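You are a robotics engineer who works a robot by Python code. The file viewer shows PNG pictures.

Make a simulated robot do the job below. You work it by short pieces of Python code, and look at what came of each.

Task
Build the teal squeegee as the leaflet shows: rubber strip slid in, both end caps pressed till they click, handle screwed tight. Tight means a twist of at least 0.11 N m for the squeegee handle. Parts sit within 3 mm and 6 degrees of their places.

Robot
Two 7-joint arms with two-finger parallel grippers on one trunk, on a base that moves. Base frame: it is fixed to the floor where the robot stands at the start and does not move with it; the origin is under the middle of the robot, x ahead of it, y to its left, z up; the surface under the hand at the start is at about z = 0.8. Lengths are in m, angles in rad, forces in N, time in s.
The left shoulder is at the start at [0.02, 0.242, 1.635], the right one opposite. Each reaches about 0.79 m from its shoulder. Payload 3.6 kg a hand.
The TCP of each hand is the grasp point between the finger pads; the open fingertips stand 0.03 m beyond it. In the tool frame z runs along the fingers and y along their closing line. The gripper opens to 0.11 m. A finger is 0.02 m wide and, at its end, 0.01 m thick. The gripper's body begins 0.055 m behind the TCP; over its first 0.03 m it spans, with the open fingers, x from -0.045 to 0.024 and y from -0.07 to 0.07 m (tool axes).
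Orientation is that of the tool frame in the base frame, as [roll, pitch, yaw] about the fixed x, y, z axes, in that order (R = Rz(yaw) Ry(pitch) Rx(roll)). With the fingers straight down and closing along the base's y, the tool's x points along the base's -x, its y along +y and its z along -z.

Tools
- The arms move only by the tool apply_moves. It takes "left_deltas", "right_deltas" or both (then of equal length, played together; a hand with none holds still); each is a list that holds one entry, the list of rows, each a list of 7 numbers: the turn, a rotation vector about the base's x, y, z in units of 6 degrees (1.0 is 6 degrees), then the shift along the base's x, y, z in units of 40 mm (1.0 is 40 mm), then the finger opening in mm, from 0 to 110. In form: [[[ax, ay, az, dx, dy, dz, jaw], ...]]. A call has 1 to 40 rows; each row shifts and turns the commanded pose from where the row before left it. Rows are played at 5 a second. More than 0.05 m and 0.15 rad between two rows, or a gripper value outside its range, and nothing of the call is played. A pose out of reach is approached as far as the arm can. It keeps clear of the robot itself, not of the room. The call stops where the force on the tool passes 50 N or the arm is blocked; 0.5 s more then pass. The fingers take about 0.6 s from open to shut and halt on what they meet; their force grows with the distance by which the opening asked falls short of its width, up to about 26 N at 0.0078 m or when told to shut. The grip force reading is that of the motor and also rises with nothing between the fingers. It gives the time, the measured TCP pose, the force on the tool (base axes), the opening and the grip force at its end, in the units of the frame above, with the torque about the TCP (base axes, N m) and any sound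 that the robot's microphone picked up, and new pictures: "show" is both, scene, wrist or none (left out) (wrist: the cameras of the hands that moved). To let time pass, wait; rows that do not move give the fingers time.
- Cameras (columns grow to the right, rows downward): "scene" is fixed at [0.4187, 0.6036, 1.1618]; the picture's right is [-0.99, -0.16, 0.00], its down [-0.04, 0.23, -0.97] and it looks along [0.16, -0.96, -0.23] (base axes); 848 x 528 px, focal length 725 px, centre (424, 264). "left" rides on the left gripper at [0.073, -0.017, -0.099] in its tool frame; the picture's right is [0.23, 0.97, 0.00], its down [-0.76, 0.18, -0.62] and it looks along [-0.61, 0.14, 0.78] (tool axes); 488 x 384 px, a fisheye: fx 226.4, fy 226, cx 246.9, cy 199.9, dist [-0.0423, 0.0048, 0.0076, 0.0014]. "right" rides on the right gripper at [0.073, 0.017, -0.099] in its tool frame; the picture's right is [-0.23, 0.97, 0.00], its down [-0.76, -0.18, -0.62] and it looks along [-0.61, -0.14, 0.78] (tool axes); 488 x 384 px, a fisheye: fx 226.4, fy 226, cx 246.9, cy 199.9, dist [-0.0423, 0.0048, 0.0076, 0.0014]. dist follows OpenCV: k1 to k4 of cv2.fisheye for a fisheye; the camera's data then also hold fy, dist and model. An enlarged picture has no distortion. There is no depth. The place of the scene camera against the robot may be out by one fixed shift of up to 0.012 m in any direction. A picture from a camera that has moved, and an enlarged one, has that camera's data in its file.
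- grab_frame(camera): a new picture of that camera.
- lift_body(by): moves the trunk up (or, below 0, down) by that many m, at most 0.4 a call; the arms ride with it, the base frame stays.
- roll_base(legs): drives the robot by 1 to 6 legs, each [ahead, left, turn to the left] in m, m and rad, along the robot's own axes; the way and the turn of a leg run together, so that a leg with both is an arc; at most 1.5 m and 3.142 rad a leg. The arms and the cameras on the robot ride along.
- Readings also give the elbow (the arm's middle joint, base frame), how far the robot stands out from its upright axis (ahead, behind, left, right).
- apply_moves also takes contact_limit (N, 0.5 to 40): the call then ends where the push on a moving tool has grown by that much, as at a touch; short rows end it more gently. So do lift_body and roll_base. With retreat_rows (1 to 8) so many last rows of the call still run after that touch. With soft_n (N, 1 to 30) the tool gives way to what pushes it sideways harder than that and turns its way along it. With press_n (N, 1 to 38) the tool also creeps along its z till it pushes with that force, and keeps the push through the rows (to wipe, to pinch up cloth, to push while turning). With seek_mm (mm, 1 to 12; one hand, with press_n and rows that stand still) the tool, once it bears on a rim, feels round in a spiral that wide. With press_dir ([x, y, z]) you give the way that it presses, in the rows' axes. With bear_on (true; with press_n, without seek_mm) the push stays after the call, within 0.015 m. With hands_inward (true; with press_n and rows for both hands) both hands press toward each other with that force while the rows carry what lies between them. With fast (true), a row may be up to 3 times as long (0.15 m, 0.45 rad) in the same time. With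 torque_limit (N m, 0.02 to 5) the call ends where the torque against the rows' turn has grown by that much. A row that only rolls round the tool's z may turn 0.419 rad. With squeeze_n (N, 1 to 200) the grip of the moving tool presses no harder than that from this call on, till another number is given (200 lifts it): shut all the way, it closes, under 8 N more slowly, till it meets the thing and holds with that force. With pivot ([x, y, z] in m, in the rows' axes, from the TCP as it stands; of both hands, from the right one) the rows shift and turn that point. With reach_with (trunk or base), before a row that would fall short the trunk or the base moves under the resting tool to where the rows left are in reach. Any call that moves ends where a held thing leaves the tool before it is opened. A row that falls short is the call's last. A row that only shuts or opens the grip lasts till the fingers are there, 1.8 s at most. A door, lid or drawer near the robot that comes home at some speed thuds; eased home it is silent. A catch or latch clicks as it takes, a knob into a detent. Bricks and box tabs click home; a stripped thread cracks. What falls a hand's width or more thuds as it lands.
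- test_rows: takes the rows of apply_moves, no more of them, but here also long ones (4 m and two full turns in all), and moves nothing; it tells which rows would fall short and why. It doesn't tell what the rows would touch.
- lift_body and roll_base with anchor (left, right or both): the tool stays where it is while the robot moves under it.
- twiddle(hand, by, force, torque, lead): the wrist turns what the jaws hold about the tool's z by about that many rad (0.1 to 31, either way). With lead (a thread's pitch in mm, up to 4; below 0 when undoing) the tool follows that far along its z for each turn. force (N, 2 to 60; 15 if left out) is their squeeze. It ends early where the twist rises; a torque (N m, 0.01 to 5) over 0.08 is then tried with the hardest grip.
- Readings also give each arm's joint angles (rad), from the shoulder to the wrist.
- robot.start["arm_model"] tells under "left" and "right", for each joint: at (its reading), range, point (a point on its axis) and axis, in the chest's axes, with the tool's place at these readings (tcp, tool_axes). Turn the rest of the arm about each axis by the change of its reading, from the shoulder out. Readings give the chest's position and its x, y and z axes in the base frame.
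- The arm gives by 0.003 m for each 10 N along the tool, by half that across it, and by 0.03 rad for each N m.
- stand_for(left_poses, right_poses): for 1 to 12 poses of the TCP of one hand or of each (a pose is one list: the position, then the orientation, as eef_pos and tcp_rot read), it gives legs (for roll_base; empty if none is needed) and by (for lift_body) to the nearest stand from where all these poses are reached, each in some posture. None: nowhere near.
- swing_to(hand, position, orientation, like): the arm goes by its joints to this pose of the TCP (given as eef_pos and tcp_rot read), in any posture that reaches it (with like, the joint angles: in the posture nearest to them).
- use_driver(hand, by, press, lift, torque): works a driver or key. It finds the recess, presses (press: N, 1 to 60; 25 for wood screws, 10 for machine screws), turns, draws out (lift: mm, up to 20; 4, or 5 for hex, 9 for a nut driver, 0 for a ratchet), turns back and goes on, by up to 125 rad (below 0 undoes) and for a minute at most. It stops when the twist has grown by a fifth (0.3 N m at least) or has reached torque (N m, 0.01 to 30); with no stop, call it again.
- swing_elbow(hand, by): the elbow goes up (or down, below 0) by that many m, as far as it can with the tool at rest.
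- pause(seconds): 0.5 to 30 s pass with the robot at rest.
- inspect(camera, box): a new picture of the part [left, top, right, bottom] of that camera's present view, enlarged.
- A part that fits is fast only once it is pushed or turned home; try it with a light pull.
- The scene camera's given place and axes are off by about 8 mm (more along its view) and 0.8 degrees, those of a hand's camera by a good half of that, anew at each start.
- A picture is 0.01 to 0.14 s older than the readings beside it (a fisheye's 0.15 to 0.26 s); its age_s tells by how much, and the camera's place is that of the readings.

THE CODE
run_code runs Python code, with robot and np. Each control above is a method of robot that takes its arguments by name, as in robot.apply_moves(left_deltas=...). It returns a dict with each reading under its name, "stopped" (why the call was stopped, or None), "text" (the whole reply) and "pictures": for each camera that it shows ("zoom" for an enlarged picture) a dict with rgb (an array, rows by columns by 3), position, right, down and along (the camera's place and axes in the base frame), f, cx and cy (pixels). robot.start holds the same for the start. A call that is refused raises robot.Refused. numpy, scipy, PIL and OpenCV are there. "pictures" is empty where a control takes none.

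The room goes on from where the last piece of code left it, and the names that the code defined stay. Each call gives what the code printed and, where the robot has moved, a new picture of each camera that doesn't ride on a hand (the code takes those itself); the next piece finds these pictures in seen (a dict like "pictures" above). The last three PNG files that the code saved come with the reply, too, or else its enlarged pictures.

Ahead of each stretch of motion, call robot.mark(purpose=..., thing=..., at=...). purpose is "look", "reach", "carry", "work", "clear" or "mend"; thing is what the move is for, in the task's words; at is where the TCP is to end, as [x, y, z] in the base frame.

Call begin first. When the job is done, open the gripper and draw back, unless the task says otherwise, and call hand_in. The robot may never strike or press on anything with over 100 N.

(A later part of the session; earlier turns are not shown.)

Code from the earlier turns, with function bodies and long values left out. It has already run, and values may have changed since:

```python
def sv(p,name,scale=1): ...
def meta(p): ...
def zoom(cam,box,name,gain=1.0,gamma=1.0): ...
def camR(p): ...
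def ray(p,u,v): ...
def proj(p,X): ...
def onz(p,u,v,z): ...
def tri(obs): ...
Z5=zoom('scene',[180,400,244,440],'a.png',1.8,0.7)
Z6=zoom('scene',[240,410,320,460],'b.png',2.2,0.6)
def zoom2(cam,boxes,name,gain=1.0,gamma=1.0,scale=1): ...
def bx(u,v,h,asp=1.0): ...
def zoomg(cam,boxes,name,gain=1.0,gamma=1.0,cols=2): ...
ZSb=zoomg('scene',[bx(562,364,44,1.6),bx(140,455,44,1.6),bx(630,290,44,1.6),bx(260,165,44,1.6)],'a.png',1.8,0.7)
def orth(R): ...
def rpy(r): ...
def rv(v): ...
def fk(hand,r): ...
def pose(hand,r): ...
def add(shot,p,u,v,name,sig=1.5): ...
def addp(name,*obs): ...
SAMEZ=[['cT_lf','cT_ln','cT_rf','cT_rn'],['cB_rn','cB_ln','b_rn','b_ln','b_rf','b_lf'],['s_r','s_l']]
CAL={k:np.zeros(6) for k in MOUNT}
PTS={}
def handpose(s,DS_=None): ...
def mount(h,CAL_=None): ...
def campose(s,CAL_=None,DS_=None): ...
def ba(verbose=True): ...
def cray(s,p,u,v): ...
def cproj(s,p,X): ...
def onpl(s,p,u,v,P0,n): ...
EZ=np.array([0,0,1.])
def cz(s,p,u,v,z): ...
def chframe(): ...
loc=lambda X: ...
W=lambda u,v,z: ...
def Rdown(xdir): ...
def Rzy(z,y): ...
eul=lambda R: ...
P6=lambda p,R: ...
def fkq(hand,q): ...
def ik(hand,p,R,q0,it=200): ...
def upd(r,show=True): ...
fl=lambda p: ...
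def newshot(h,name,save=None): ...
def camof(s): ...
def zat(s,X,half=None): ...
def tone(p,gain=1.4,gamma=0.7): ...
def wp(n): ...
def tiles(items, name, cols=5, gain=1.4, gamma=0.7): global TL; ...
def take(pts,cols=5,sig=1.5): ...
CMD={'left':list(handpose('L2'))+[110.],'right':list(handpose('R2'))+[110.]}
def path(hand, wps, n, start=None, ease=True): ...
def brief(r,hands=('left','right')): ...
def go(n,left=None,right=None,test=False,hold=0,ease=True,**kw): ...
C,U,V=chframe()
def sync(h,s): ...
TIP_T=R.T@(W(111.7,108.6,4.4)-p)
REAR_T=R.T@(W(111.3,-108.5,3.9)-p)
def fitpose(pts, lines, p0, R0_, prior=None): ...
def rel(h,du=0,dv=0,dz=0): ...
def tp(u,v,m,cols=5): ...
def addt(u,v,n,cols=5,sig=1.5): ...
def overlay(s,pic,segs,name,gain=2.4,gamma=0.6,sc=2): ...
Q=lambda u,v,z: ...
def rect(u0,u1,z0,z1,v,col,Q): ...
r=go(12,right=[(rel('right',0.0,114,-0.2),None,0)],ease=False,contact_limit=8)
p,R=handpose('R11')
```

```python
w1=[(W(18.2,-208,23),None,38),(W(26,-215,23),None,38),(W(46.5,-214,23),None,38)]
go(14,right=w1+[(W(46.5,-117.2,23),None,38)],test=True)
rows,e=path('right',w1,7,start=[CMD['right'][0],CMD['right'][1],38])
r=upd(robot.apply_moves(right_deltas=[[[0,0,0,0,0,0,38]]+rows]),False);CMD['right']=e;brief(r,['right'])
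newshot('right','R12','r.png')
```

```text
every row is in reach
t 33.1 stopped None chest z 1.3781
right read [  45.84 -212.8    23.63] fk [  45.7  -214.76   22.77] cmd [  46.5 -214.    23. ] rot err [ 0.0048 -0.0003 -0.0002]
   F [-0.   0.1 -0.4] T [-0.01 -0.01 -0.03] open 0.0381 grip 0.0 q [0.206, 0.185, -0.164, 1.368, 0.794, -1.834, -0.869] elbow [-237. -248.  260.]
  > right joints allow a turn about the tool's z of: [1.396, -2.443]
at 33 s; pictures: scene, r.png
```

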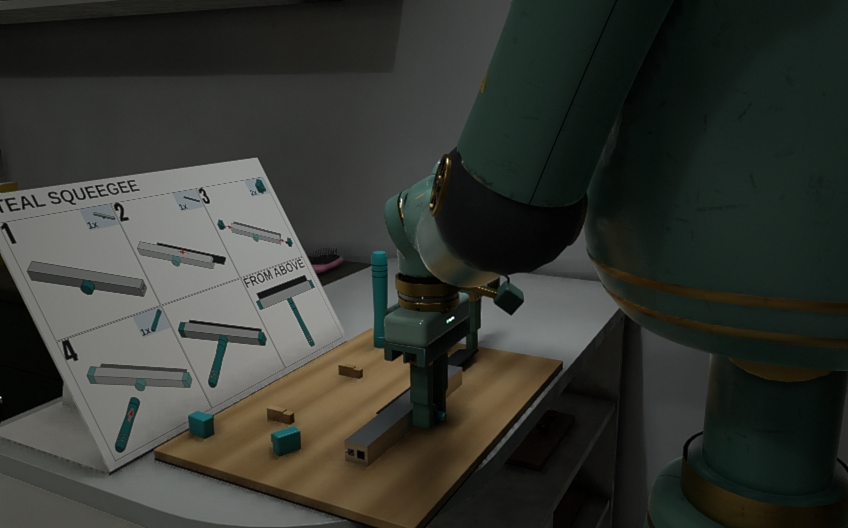

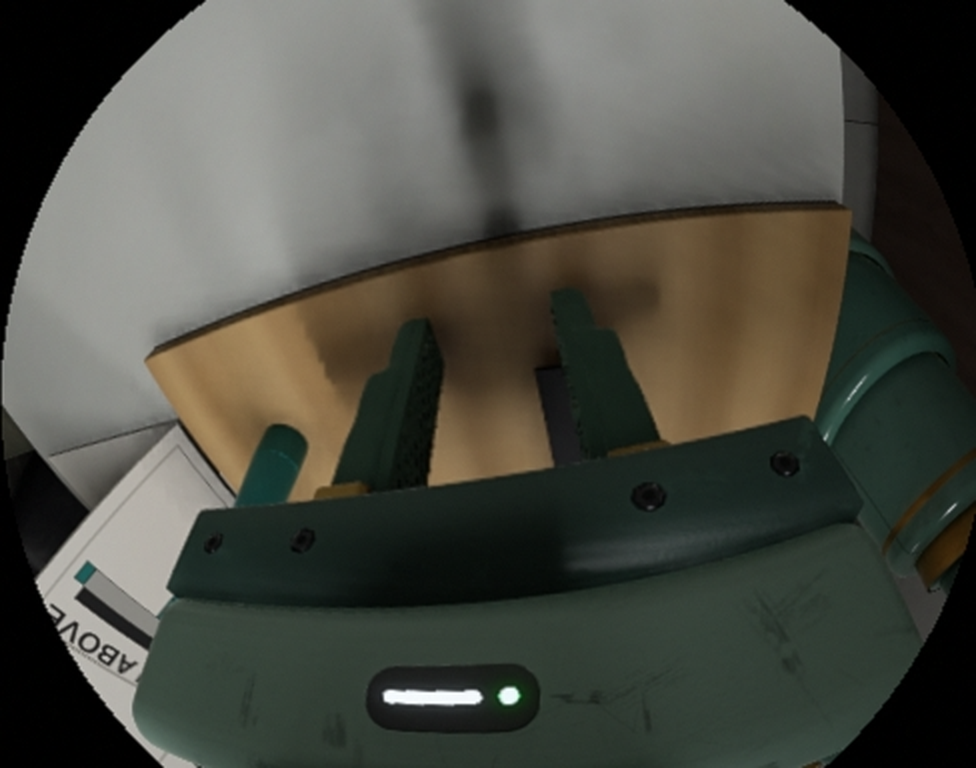

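```python
r=go(10,right=[(W(47,-117.3,22.5),None,38)],ease=False,contact_limit=8)
newshot('left','L13','l.png');newshot('right','R13')
ZS13=zoom('scene',[310,400,420,469],'a.png',2.2,0.7)
ZR13=zoom('right',[225,120,365,240],'b.png',2.0,0.6)
brief(r,['left'])
```

```text
t 37.5 stopped None chest z 1.3782
right read [  45.45 -117.8    21.63] fk [  45.35 -118.25   23.54] cmd [  47.  -117.3   22.5] rot err [ 0.0038 -0.0026  0.0008]
   F [-0.3  0.3  0.9] T [-0.03 -0.    0.02] open 0.0382 grip 0.3 q [0.225, 0.016, -0.262, 1.346, 0.656, -1.848, -0.731] elbow [-235. -188.  253.]
  > right joints allow a turn about the tool's z of: [0.524, -2.618]
t 37.5 stopped None chest z 1.3782
left read [-24.37   1.22  21.83] fk [-23.83   2.05  22.12] cmd [-25.5   0.   23. ] rot err [0.0011 0.0024 0.005 ]
   F [-0.6  0.9  0.3] T [0.05 0.06 0.02] open 0.0212 grip 20.1 q [0.41, -0.129, -0.998, 1.124, 0.787, -1.74, 1.487] elbow [-195.  226.  276.]
  > right joints allow a turn about the tool's z of: [0.524, -2.618]
at 38 s; pictures: scene, l.png, a.png, b.png
```

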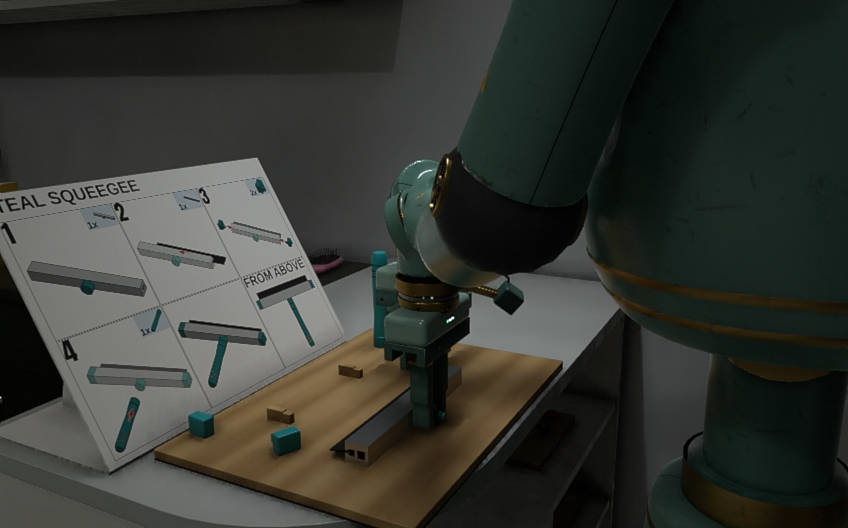

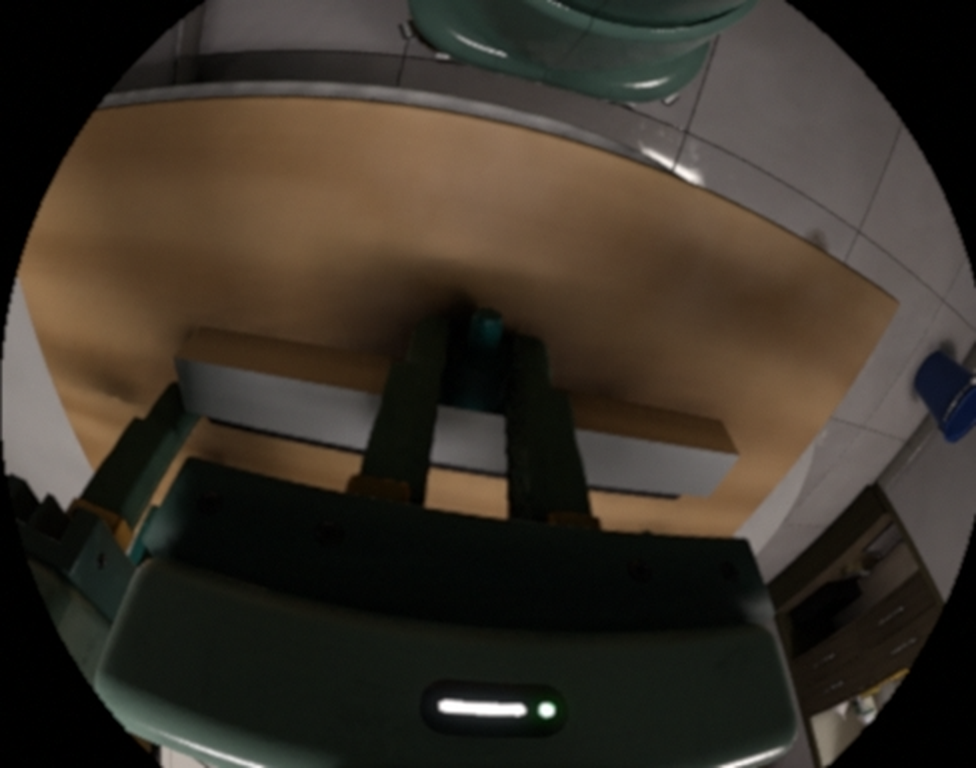

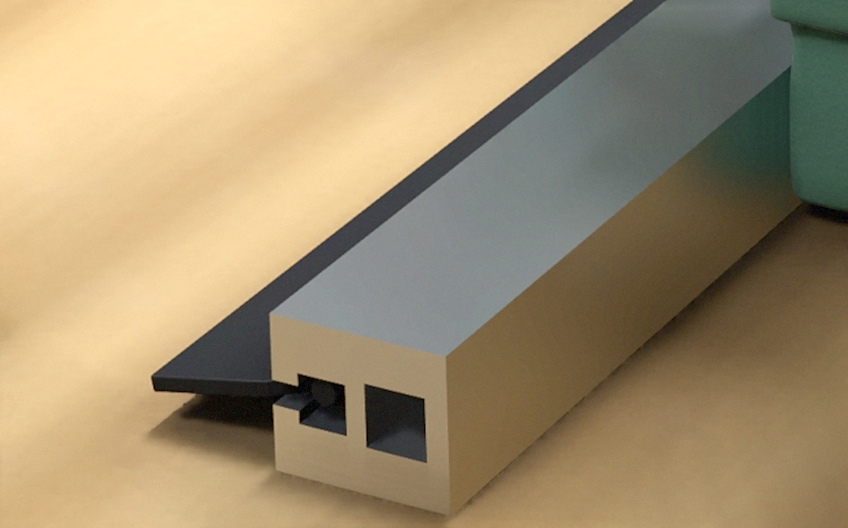

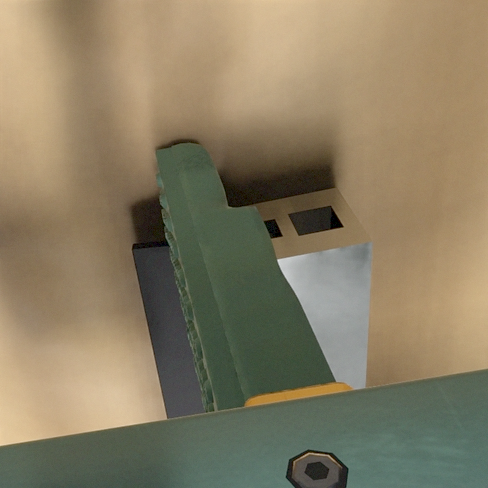

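```python
zt=C[2]+0.0104
a=cz('S',ZS13,270,313,zt);b=cz('S',ZS13,446,357,zt);print(loc(a),loc(b))
EL=(a+b)/2-0.011*EZ
for dv in (0,-1,-1.5,-2,-3):
    P0=EL+V*dv/1000
    print(dv,'bead',loc(onpl('S',ZS13,324,393,P0,V))-loc(EL),'blade',loc(onpl('S',ZS13,153,384,P0,V))-loc(EL))
print('right end',loc(cz('R13',ZR13,372,242,zt)),'blade',[loc(cz('R13',ZR13,132,247,C[2]+z/1000)) for z in(-3,-4,-5)])
z=zoom('scene',[325,432,375,463],'a.png',3,0.55)
```

```text
[ 12.08 112.05  10.4 ] [-13.97 111.83  10.4 ]
0 bead [5.32 0.   1.64] blade [31.69  0.   -3.5 ]
-1 bead [ 6.   -1.    0.99] blade [32.41 -1.   -4.15]
-1.5 bead [ 6.33 -1.5   0.67] blade [32.78 -1.5  -4.48]
-2 bead [ 6.67 -2.    0.34] blade [33.14 -2.   -4.81]
-3 bead [ 7.34 -3.   -0.31] blade [33.86 -3.   -5.47]
right end [ -11.16 -108.25   10.4 ] blade [array([  34.17, -108.77,   -3.  ]), array([  34.21, -108.12,   -4.  ]), array([  34.24, -107.48,   -5.  ])]
at 38 s; pictures: a.png
```

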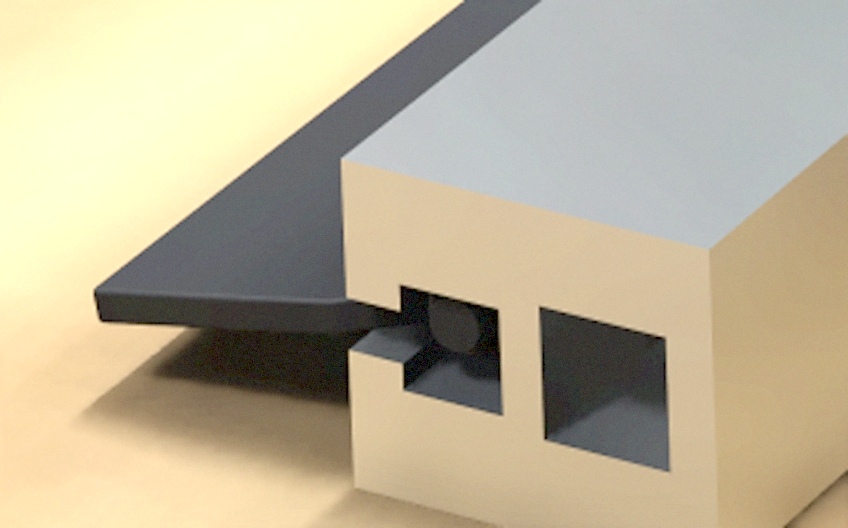

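```python
Zsup=zoom('scene',[255,398,311,433],'a.png',2,0.7)
Zsup2=zoom('scene',[323,354,379,389],'b.png',2,0.7)
zb=C[2]-0.0112
print('board thickness',loc(onpl('S',ZSb[1],1358-848,295,PTS['b_lf'],V)),loc(PTS['b_lf']),loc(PTS['t_rn']))
B=[loc(cz('S',Z6,u,v,zb)) for u,v in [(349,442),(414,497),(651,417)]];A=[loc(cz('S',Z5,u,v,zb)) for u,v in [(125,437),(333,521),(461,460)]]
print(A,B)
for X in (A,B):
    print((X[0]+X[2])/2,np.linalg.norm(X[1]-X[0]),np.linalg.norm(X[2]-X[1]),np.degrees(np.arctan2(*(X[1]-X[0])[1::-1])),np.degrees(np.arctan2(*(X[2]-X[1])[1::-1])))
```

```text
board thickness [200.65 179.23 -23.95] [199.5  179.23 -12.08] [-105.09 -691.25  -23.29]
[array([192.85, 137.3 , -11.2 ]), array([167.6 , 140.47, -11.2 ]), array([165.81, 128.15, -11.2 ])] [array([ 87.54, 129.56, -11.2 ]), array([ 75.37, 135.15, -11.2 ]), array([ 64.75, 112.72, -11.2 ])]
[179.33  132.725 -11.2  ] 25.44821015317187 12.44935741313582 172.844265051193 -98.2667840634994
[ 76.145 121.14  -11.2  ] 13.392423231066141 24.817117076727513 155.32944092039298 -115.33629262598114
at 38 s; pictures: a.png, b.png
```

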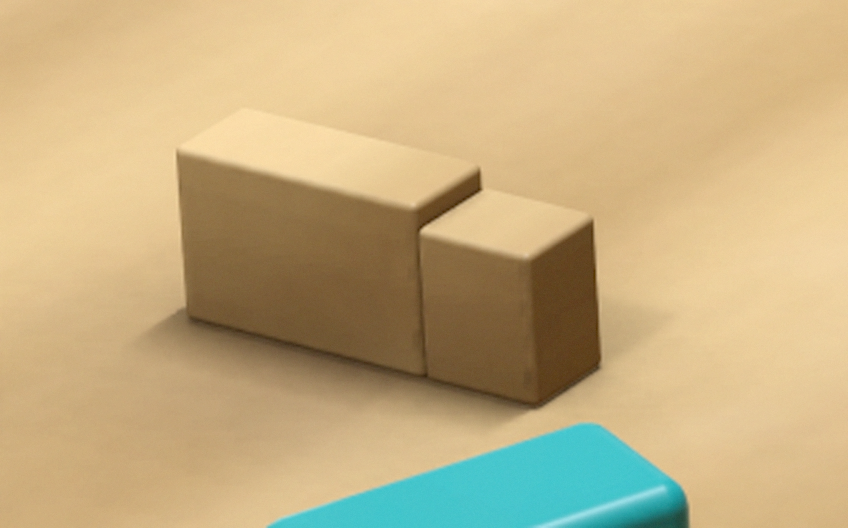

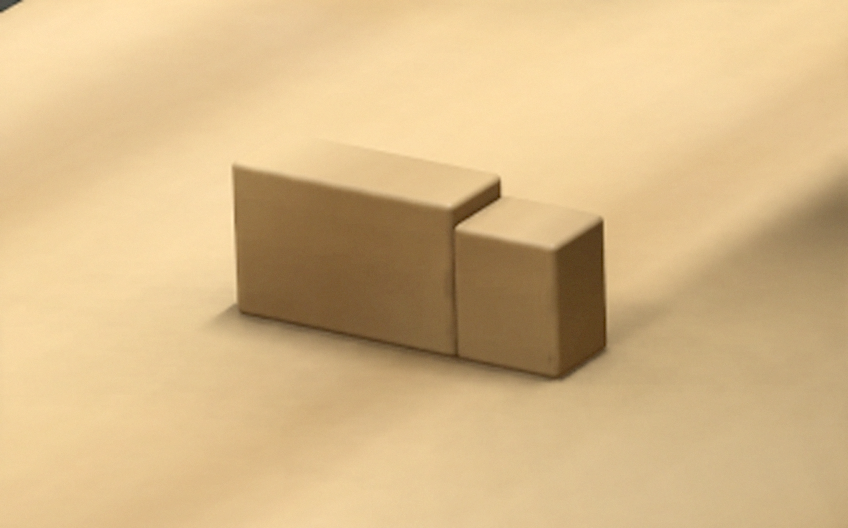

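```python
p,R=handpose('R13');t=loc(p);print(t)
print('finger outer',[1000*R.T@(onpl('R13',ZR13,u,v,p+R@[0.006,0,0],R[:,0])-p) for u,v in [(210,152),(218,175),(226,200)]])
d=34.2-(t[0]-29);print('shift to touch',d)
robot.mark(purpose='work',thing='rubber strip',at=fl(rel('right',d-1.6,15,4)))
r=go(11,right=[(rel('right',d+1,-1,0),None,38),(rel('right',d+3,4,-0.3),None,38),(rel('right',d+2,14,-0.7),None,38),(rel('right',d-1.6,15,-0.7),None,38),(rel('right',d-1.6,15,3.8),None,38)],contact_limit=6)
z=zoom('scene',[325,432,375,463],'a.png',3,0.55)
newshot('right','R14');ZR14=zoom('right',[225,120,365,240],'b.png',2.0,0.6);brief(r,['left'])
```

```text
[  45.38 -118.23   22.98]
finger outer [array([ 6.    , 30.4516, 31.7006]), array([ 6.    , 30.2577, 21.2971]), array([ 6.    , 29.9553, 11.3458])]
shift to touch 17.82
t 40.1 stopped None chest z 1.3783
right read [  61.38 -102.48   27.63] fk [  62.21 -103.06   26.72] cmd [  63.22 -102.3    26.3 ] rot err [ 0.0056 -0.0029 -0.0004]
   F [0.6 0.  0. ] T [ 0.    0.   -0.02] open 0.0383 grip 0.1 q [0.288, -0.014, -0.278, 1.267, 0.641, -1.831, -0.721] elbow [-216. -179.  258.]
  > right joints allow a turn about the tool's z of: [0.524, -2.618]
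t 40.1 stopped None chest z 1.3783
left read [-24.37   0.91  22.03] fk [-23.55   1.16  22.79] cmd [-25.5   0.   23. ] rot err [-0.0021  0.0013  0.0038]
   F [-0.6 -0.2 -0.2] T [0.02 0.03 0.01] open 0.0212 grip 20.0 q [0.41, -0.129, -0.998, 1.126, 0.787, -1.738, 1.485] elbow [-195.  226.  276.]
  > right joints allow a turn about the tool's z of: [0.524, -2.618]
at 40 s; pictures: scene, a.png, b.png
```

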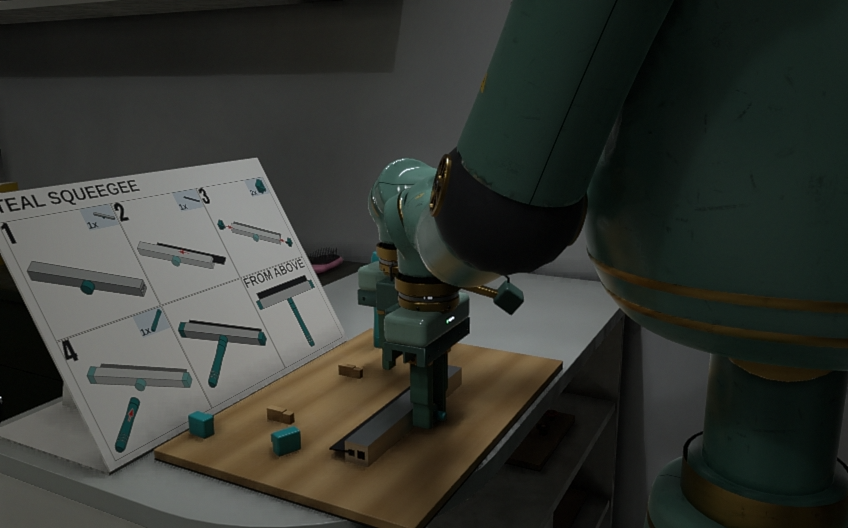

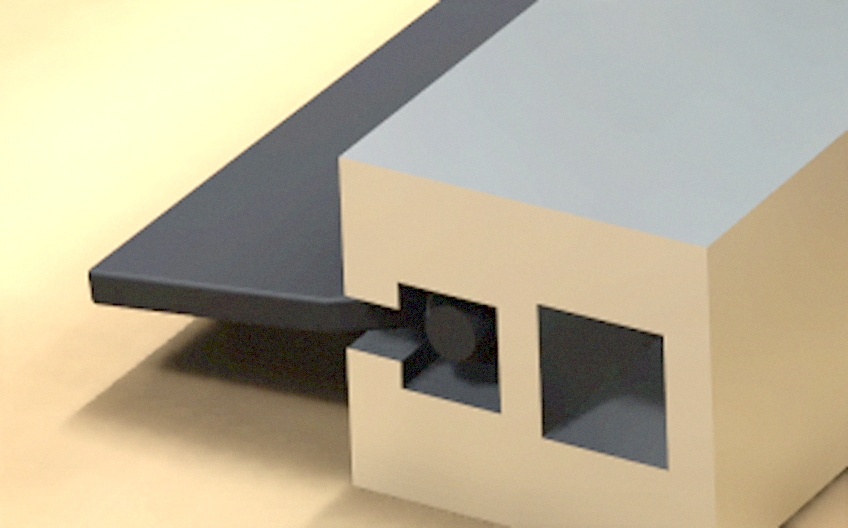

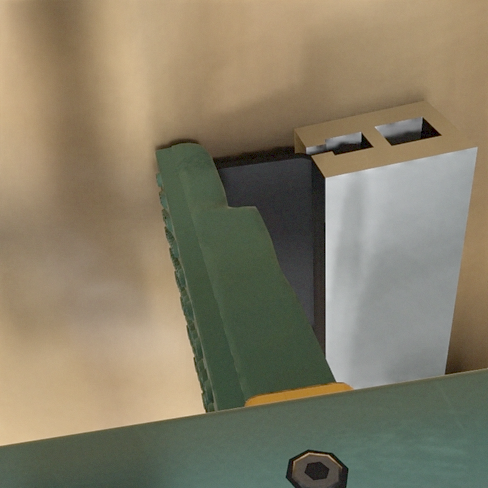

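```python
r=go(3,right=[(rel('right',-0.7,0,0.2),None,38),(rel('right',-0.9,0,2.2),None,38)],ease=False,contact_limit=6)
z=zoom('scene',[325,432,375,463],'a.png',3,0.55)
newshot('right','R15');ZR15=zoom('right',[225,120,365,240],'b.png',2.0,0.6);brief(r,['left'])
```

```text
t 41.1 stopped None chest z 1.3783
right read [  62.43 -102.75   27.43] fk [  61.21 -102.38   28.5 ] cmd [  62.32 -102.3    28.5 ] rot err [ 0.0054 -0.0033  0.0001]
   F [ 0.8 -0.5 -0.2] T [-0.01 -0.06 -0.02] open 0.0379 grip 0.1 q [0.284, -0.016, -0.276, 1.278, 0.644, -1.843, -0.717] elbow [-214. -181.  259.]
  > right joints allow a turn about the tool's z of: [0.524, -2.618]
t 41.1 stopped None chest z 1.3783
left read [-24.3    1.03  21.93] fk [-23.51   1.19  22.76] cmd [-25.5   0.   23. ] rot err [-0.0011  0.0013  0.0038]
   F [-2.1  0.1  0. ] T [-0.02  0.05 -0.06] open 0.0212 grip 20.6 q [0.41, -0.129, -0.998, 1.126, 0.787, -1.738, 1.485] elbow [-195.  226.  276.]
  > right joints allow a turn about the tool's z of: [0.524, -2.618]
at 41 s; pictures: scene, a.png, b.png
```

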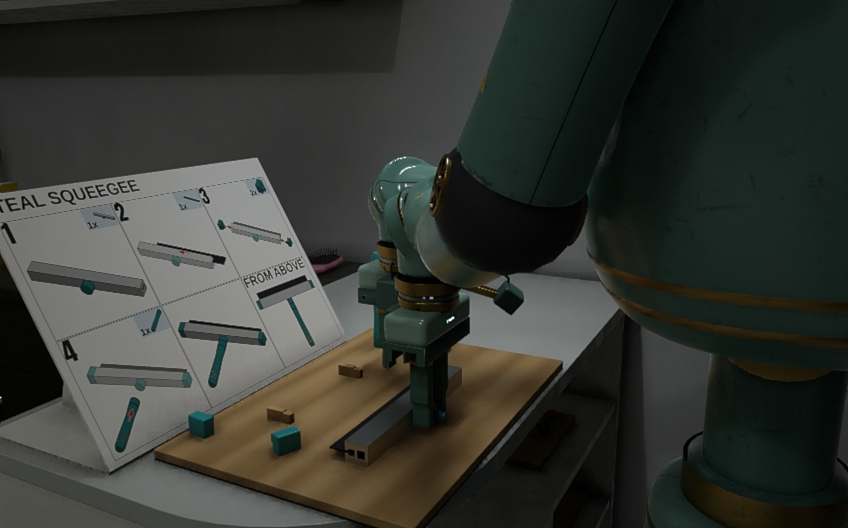

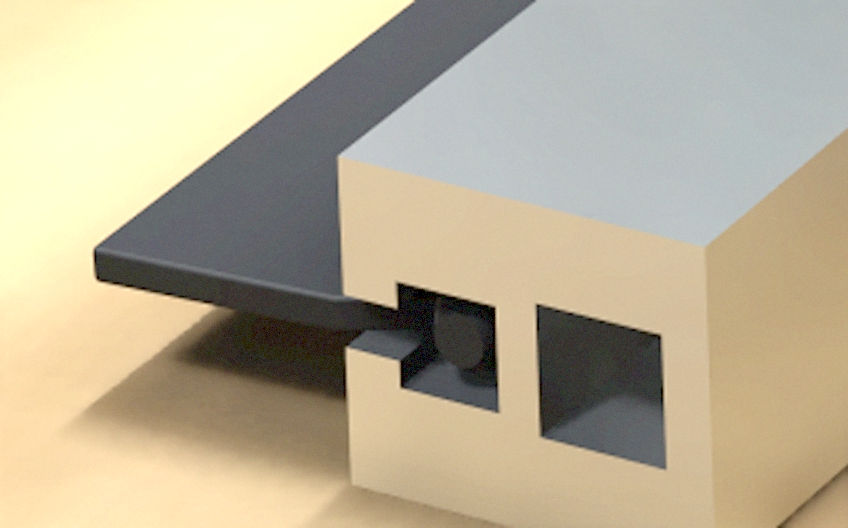

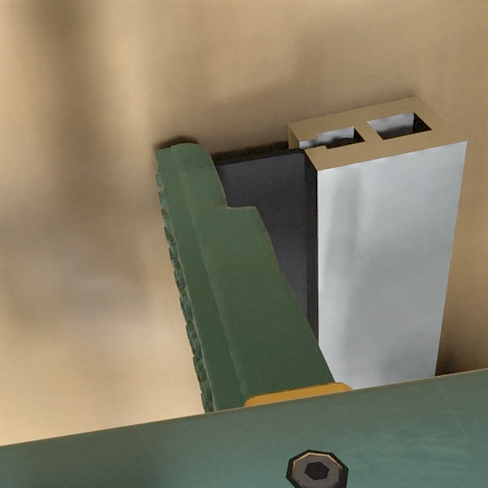

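```python
aB=np.radians(-25.1);aA=np.radians(-97.5)
pegB=np.cos(aB)*U+np.sin(aB)*V;pegA=np.cos(aA)*U+np.sin(aA)*V
cB=W(76.1,121.1,0);cA=W(179.3,132.7,0)
gB=cB-0.0048*pegB;gA=cA-0.0048*pegA
wL=[(W(-25.5,2,55),None,36),(W(20,150,85),Rdown(-U+V),40),(W(100,250,90),Rdown(V),40)]
wR=[(W(66,-100,45),None,38),(W(68,-20,80),Rdown(-U-V),40),(gB+0.07*EZ,Rdown(-pegB),40)]
go(20,left=wL,right=wR,test=True)
go(20,left=[wL[0],(gA+0.07*EZ,Rdown(-pegA),40)],test=True)
go(20,left=[wL[0],(gA+0.07*EZ,Rdown(-pegA),40),(gA+0.023*EZ,Rdown(-pegA),40)],test=True)
print(robot.stand_for(left_poses=[P6(gA+0.023*EZ,Rdown(-pegA)),P6(W(0,124,23),Rdown(V))],right_poses=[P6(gB+0.023*EZ,Rdown(-pegB)),P6(W(0,-122,23),Rdown(-V))])['text'])
```

```text
every row is in reach
every row is in reach
left hand would fall short: row 18, 19, 20 (row 18: the arm is stretched; short by 0.004 m and 0.017 rad; the last pose is in reach with the trunk moved by -0.15 m; with reach_with the robot looks for a place from which the rows are in reach)
legs: []
by: -0.3
at 41 s; pictures: scene
```

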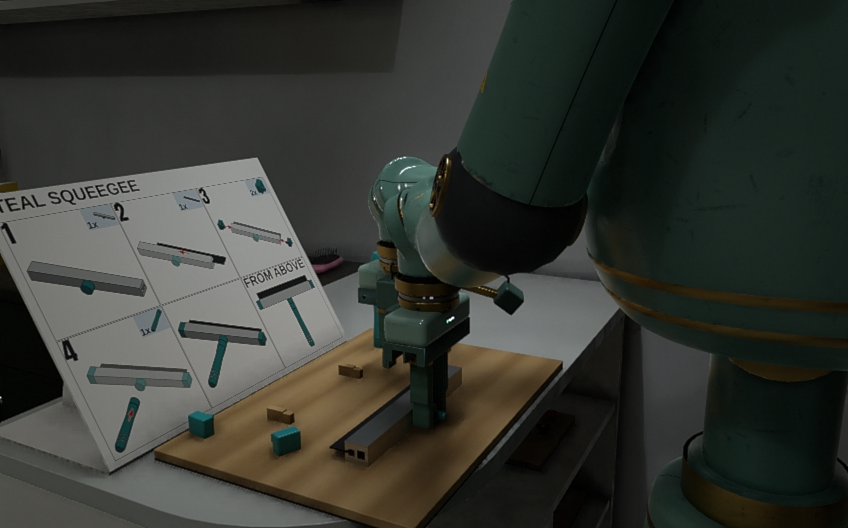

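```python
from scipy.spatial import cKDTree
def boxpts(x0,x1,y0,y1,z0,z1,s=8):
    g=np.meshgrid(*[np.linspace(a,b,max(2,int((b-a)/s)+1)) for a,b in((x0,x1),(y0,y1),(z0,z1))]);return np.array([a.ravel() for a in g]).T/1000
def handpts(h,p,R,j):
    sy=-17 if h=='left' else 17
    P=np.vstack([boxpts(-24,24,-70,70,-115,-55),boxpts(-45,0,-45,45,-110,-55),boxpts(-42,42,-42,42,-240,-115),boxpts(55,105,sy-20,sy+20,-135,-85),boxpts(-10,10,j/2,j/2+18,-55,30),boxpts(-10,10,-j/2-18,-j/2,-55,30)])
    return p+P@R.T
def play(h,rows):
    p,R,j=CMD[h];out=[]
    for a in rows:
        p=p+0.04*np.array(a[3:6]);R=rv(np.radians(6)*np.array(a[:3]))@R;out.append((p,R,a[6]))
    return out
def gap(rl,rr):
    return [round(1000*cKDTree(handpts('left',*a)).query(handpts('right',*b))[0].min()) for a,b in zip(play('left',rl),play('right',rr))]
def run(rl=None,rr=None,el=None,er=None,**kw):
    a={}
    if rl is not None: a['left_deltas']=[rl]
    if rr is not None: a['right_deltas']=[rr]
    r=upd(robot.apply_moves(**a,**kw),False)
    if el is not None: CMD['left']=el
    if er is not None: CMD['right']=er
    brief(r);return r
Z=lambda j,n=1:[[0,0,0,0,0,0,j]]*n
wL=[(W(-25.5,1,52),None,36),(W(10,120,100),Rdown(-U+V),40),(W(125,265,115),Rdown(-pegA),40)]
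wR=[(W(68,-102,32),None,38),(W(72,-95,65),None,38),(W(72,0,105),Rdown(-U-0.7*V),40),(gB+0.115*EZ,Rdown(-pegB),40)]
rl,el=path('left',wL,19,start=CMD['left'][:2]+[36]);rl=Z(36)+rl+Z(40,2)
rr,er=path('right',wR,22)
print(gap(rl,rr),np.abs(np.array(rr)[:,2]).max()*0.1047,np.abs(np.array(rl)[:,2]).max()*0.1047)
t=robot.test_rows(left_deltas=[rl],right_deltas=[rr])['text'];print(t)
if t.startswith('every') and min(gap(rl,rr))>8:
    robot.mark(purpose='reach',thing='end cap',at=fl(gB+0.023*EZ))
    r=run(rl,rr,el,er)
    z=zoom('scene',[325,432,375,463],'a.png',3,0.55)
    newshot('right','R16','r.png');newshot('left','L16','l.png')
```

```text
[8, 6, 7, 12, 5, 4, 7, 13, 20, 25, 28, 31, 33, 34, 36, 38, 40, 42, 43, 42, 35, 29] 0.13028045883158346 0.12776825538848052
every row is in reach
at 41 s; pictures: scene
```

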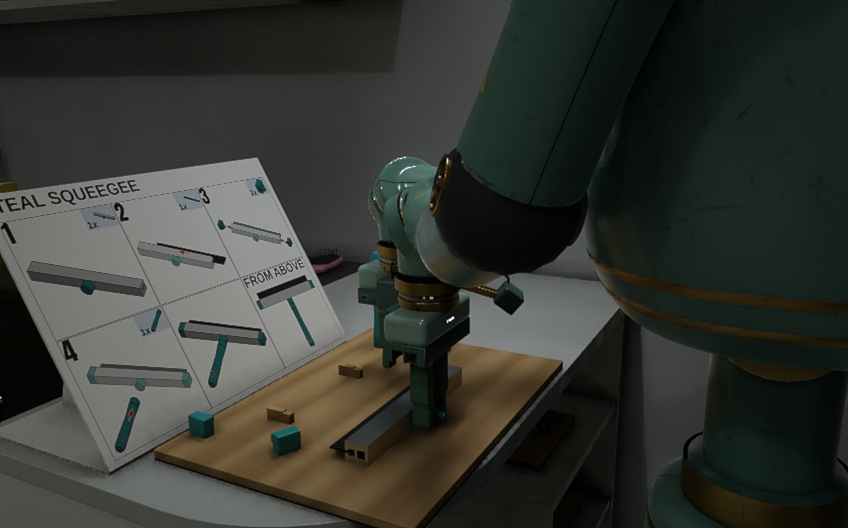

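```python
wR=[(W(70,-104,31),None,38),(W(82,-104,60),None,38),(W(84,-70,85),Rdown(-0.25*U-V),38),(W(78,10,105),Rdown(-U-0.6*V),40),(gB+0.115*EZ,Rdown(-pegB),40)]
rr,er=path('right',wR,23);rl=rl+Z(40)
print(gap(rl,rr),np.abs(np.array(rr)[:,2]).max()*0.1047)
t=robot.test_rows(left_deltas=[rl],right_deltas=[rr])['text'];print(t)
if t.startswith('every') and min(gap(rl,rr))>=8:
    robot.mark(purpose='reach',thing='end cap',at=fl(gB+0.023*EZ))
    r=run(rl,rr,el,er)
    z=zoom('scene',[325,432,375,463],'a.png',3,0.55)
    newshot('right','R16','r.png');newshot('left','L16','l.png')
```

```text
[11, 15, 18, 23, 13, 12, 17, 22, 29, 34, 37, 40, 42, 45, 47, 49, 51, 52, 52, 51, 42, 34, 29] 0.12826955389790481
every row is in reach
t 47.4 stopped None chest z 1.3779
left read [127.95 265.97 114.13] fk [127.21 266.41 114.66] cmd [125. 265. 115.] rot err [0.0017 0.0011 0.0019]
   F [-0.3 -0.4 -0.6] T [-0.02 -0.03  0.03] open 0.0389 grip 0.0 q [0.705, 0.435, -0.855, 1.286, 1.344, -1.852, -0.546] elbow [-126.  404.  337.]
right read [ 70.22 123.62 116.23] fk [ 70.78 122.46 115.41] cmd [ 71.75 123.14 115.  ] rot err [-0.0055 -0.0022 -0.0004]
   F [0.  0.5 0. ] T [-0.02 -0.02 -0.03] open 0.0409 grip 0.1 q [0.796, -0.202, -1.103, 0.939, 1.159, -1.831, 1.991] elbow [-106. -103.  348.]
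  > left joints allow a turn about the tool's z of: [2.443, -4.014]
  > right joints allow a turn about the tool's z of: [1.047, -5.061]
at 47 s; pictures: scene, a.png, r.png, l.png
```

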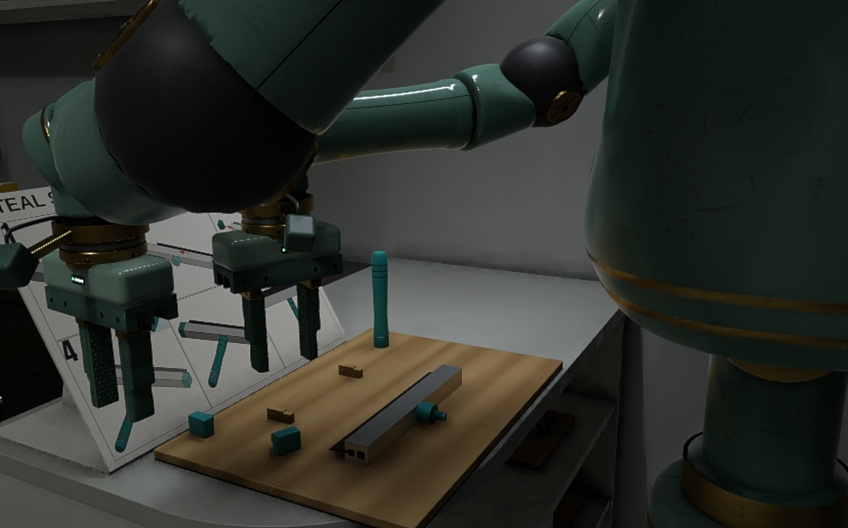

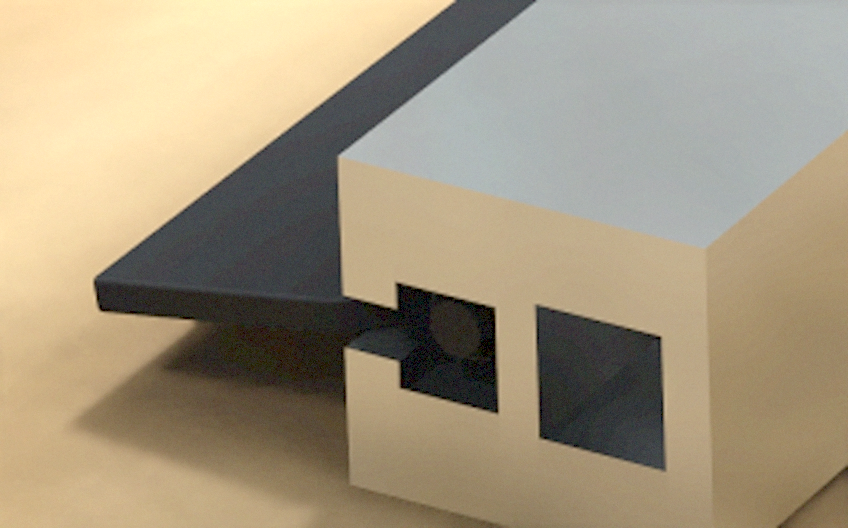

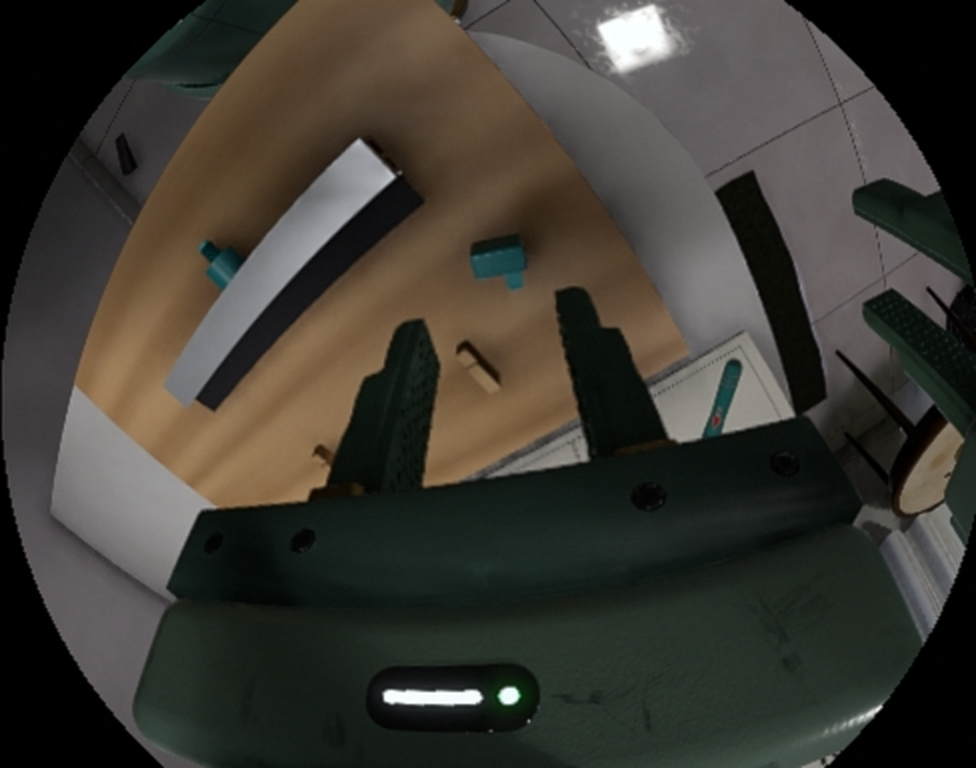

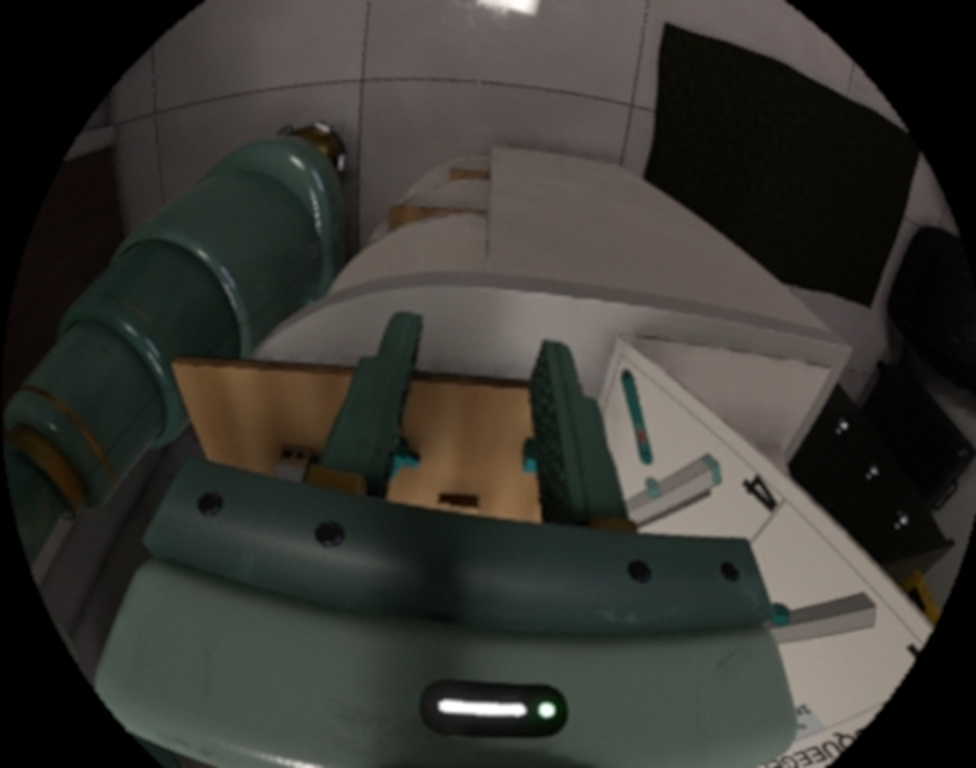

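```python
tiles([('R16',n) for n in ['cT_lf','cT_ln','cT_rf','cT_rn','b_lf']]+[('S',n) for n in ['cT_lf','cT_ln','cT_rf','cT_rn']]+[('R16','b_rn'),('L16','b_ln'),('L16','cT_lf'),('L16','cT_ln')],'a.png')
TL16=TL
ZB1=zoom('right',[220,105,280,165],'c.png',2,0.7)
r=upd(robot.lift_body(by=-0.067),False)
for h in CMD: CMD[h][0]=CMD[h][0]-0.067*EZ
brief(r)
newshot('right','R17');ZB2=zoom('right',[205,125,295,215],'b.png',2,0.7)
```

```text
t 48.8 stopped None chest z 1.3119
left read [125.83 266.29  47.83] fk [126.08 266.72  49.62] cmd [125. 265.  48.] rot err [ 0.0003 -0.0011  0.0011]
   F [-0.4  0.6  0.6] T [-0.01 -0.01  0.  ] open 0.0389 grip 0.0 q [0.752, 0.49, -0.941, 1.349, 1.389, -1.815, -0.499] elbow [-115.  418.  278.]
right read [ 69.76 122.51  48.53] fk [ 69.98 123.55  50.33] cmd [ 71.75 123.14  48.  ] rot err [-0.0039 -0.0036  0.0013]
   F [-0.6 -0.5 -0.8] T [ 0.   -0.01 -0.01] open 0.0409 grip 0.1 q [0.805, -0.178, -1.119, 1.009, 1.175, -1.864, 2.039] elbow [ -97. -110.  273.]
at 49 s; pictures: scene, a.png, c.png, b.png
```

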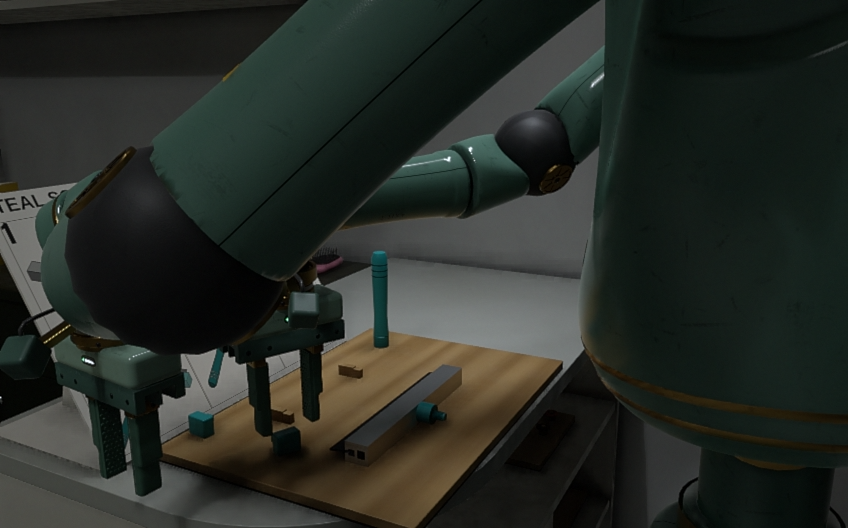

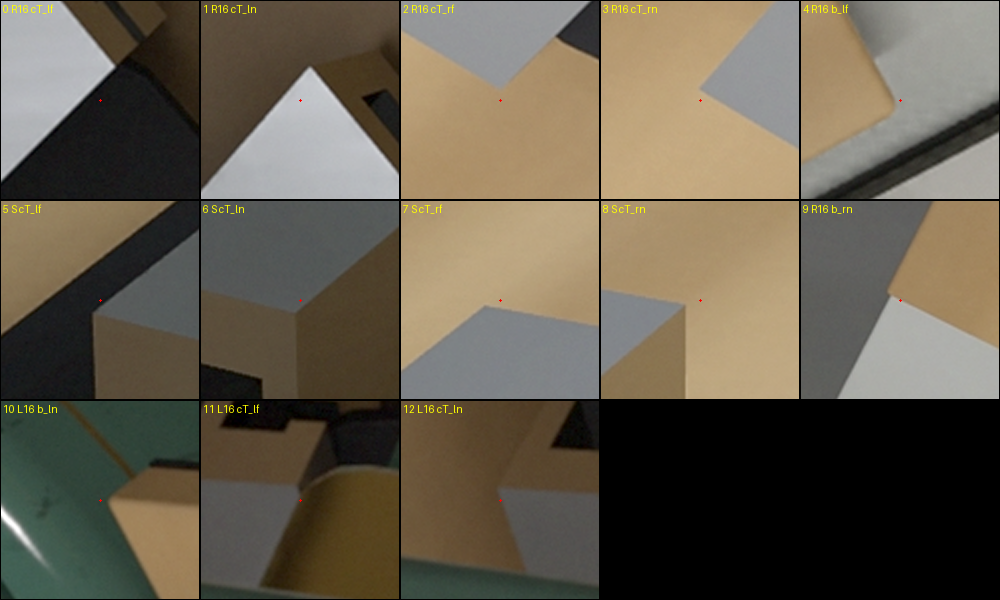

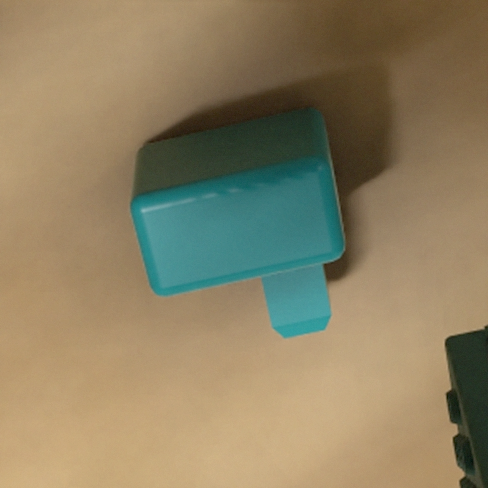

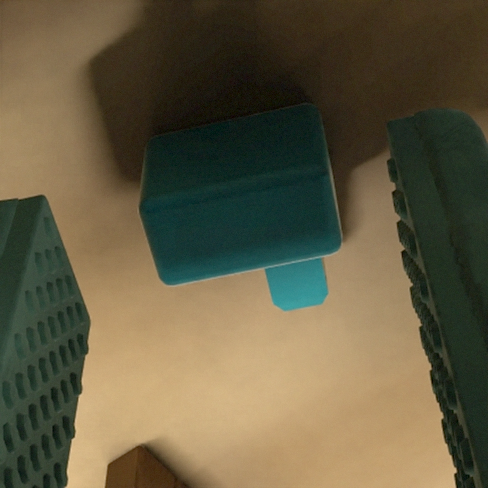

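```python
TL=TL16
take([(898,109),(887,293),(108,499)],sig=2.5)
for u,v,n in [(117,68,'c16_lf'),(310,66,'c16_ln'),(500,91,'c16_rf'),(698,89,'c16_rn'),(93,313,'c16_lf'),(295,313,'c16_ln'),(485,306,'c16_rf'),(686,305,'c16_rn'),(297,485,'c16_lf'),(498,488,'c16_ln')]: addt(u,v,n)
SAMEZ[0]+=['c16_'+b for b in('lf','ln','rf','rn')]
ba(False);print({n:loc(PTS[n]) for n in PTS if n.startswith('c16') or n.startswith('b_')},CAL)
z0=PTS['c16_lf'][2]-0.011;print('z0',z0-C[2])
def intool(s,X): p,R=handpose(s);return np.round(1000*R.T@(X-p),2)
print('R16 peg',[loc(cz('R16',ZB1,u,v,z0+0.004)) for u,v in [(262,277),(272,327),(331,315),(324,265)]],'tip',[loc(cz('R16',ZB1,u,v,z0+0.003)) for u,v in [(282,338),(325,329)]])
print('R16 peg tool',[intool('R16',cz('R16',ZB1,u,v,z0+0.004)) for u,v in [(262,277),(272,327),(331,315),(324,265)]])
print('R17 top front edge',[intool('R17',cz('R17',ZB2,u,v,z0+0.0103)) for u,v in [(175,284),(333,256)]],'sides',[intool('R17',cz('R17',ZB2,u,v,z0+0.0095)) for u,v in [(142,222),(157,270),(331,175),(341,235)]])
print('R17 bottom back edge',[intool('R17',cz('R17',ZB2,u,v,z0-0.0103)) for u,v in [(160,134),(300,104)]])
print('R17 peg',[intool('R17',cz('R17',ZB2,u,v,z0+0.004)) for u,v in [(266,268),(273,304),(328,294),(323,259)]],[intool('R17',cz('R17',ZB2,u,v,z0+0.003)) for u,v in [(282,310),(322,303)]])
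print(loc(handpose('R17')[0]))
```

```text
rms 0.42432629963501967
{'b_lf': array([199.72, 179.09, -12.08]), 'b_ln': array([-99.35, 179.13, -12.11]), 'b_rf': array([ 198.8 , -239.87,  -12.02]), 'b_rn': array([ -99.47, -239.36,  -12.09]), 'c16_lf': array([ 12.75, 111.98,  10.41]), 'c16_ln': array([-13.39, 111.86,  10.41]), 'c16_rf': array([  13.48, -107.74,   10.46]), 'c16_rn': array([ -12.64, -107.59,   10.49])} {'left': array([ 0.0085,  0.0034, -0.0001, -0.0009, -0.0019,  0.0014]), 'right': array([-0.0031, -0.0021,  0.0005, -0.0057,  0.0105, -0.0059]), 'scene': array([-0.0076,  0.0014,  0.0079,  0.0118, -0.0062, -0.0192])}
z0 -0.0005945071236514998
R16 peg [array([ 85.3 , 118.25,   3.41]), array([ 91.8 , 115.08,   3.41]), array([ 95.33, 122.43,   3.41]), array([ 89.03, 125.77,   3.41])] tip [array([ 94.31, 114.96,   2.41]), array([ 96.87, 120.4 ,   2.41])]
R16 peg tool [array([-14.73,   2.23, 112.1 ]), array([-21.97,   2.09, 112.13]), array([-22.07,  10.25, 112.1 ]), array([-14.95,  10.62, 112.07])]
R17 top front edge [array([-12.48, -10.71,  40.  ]), array([-12.97,  11.56,  39.94])] sides [array([ -2.43, -12.75,  40.75]), array([-10.18, -12.73,  40.79]), array([-1.25, 13.34, 40.67]), array([-10.43,  13.16,  40.72])]
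R17 bottom back edge [array([  0.8 , -10.24,  60.53]), array([ 0.77, 10.65, 60.47])]
R17 peg [array([-16.54,   1.63,  46.28]), array([-22.83,   1.38,  46.32]), array([-22.93,   9.61,  46.3 ]), array([-16.9 ,   9.92,  46.26])] [array([-24.82,   2.39,  47.33]), array([-24.93,   8.44,  47.31])]
[ 70.2  122.94  49.61]
at 49 s; pictures: none, as the robot has not moved
```

```python
p,R=handpose('R17');tgt=p+R@np.array([-0.0015,0.00025,0]);tgt[2]=C[2]+0.0225
r=go(4,right=[(CMD['right'][0]+tgt-p,None,37)])
if r['stopped'] is None: r=go(1,right=[(None,None,0)],squeeze_n=30)
newshot('right','R18');ZB3=zoom('right',[205,135,295,225],'b.png',2.2,0.6)
print(loc(handpose('R18')[0]))
```

```text
t 50.0 stopped None chest z 1.3106
right read [ 71.74 121.4   22.13] fk [ 70.56 121.62  21.62] cmd [ 73.22 122.73  20.89] rot err [-0.0037 -0.0015  0.0016]
   F [-0.8  0.1 -0.6] T [ 0.02 -0.   -0.01] open 0.0379 grip 0.0 q [0.798, -0.208, -1.138, 0.887, 1.114, -1.735, 1.946] elbow [ -98. -104.  274.]
  > right joints allow a turn about the tool's z of: [1.047, -4.887]
t 50.5 stopped None chest z 1.3106
right read [ 72.3  121.91  21.13] fk [ 70.9  121.58  20.6 ] cmd [ 73.22 122.73  20.89] rot err [-0.0052 -0.0007  0.0015]
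   F [ 0.5 -0.3 -0.4] T [-0.01  0.02  0.  ] open 0.0249 grip 25.8 q [0.799, -0.211, -1.138, 0.878, 1.112, -1.73, 1.941] elbow [-100. -103.  275.]
  > left_mean force: [-0.27, 0.15, -0.09]
  > right_mean force: [0.01, 0.35, -0.12]
  > right joints allow a turn about the tool's z of: [1.047, -4.887]
[ 71.62 121.82  20.73]
at 51 s; pictures: scene, b.png
```

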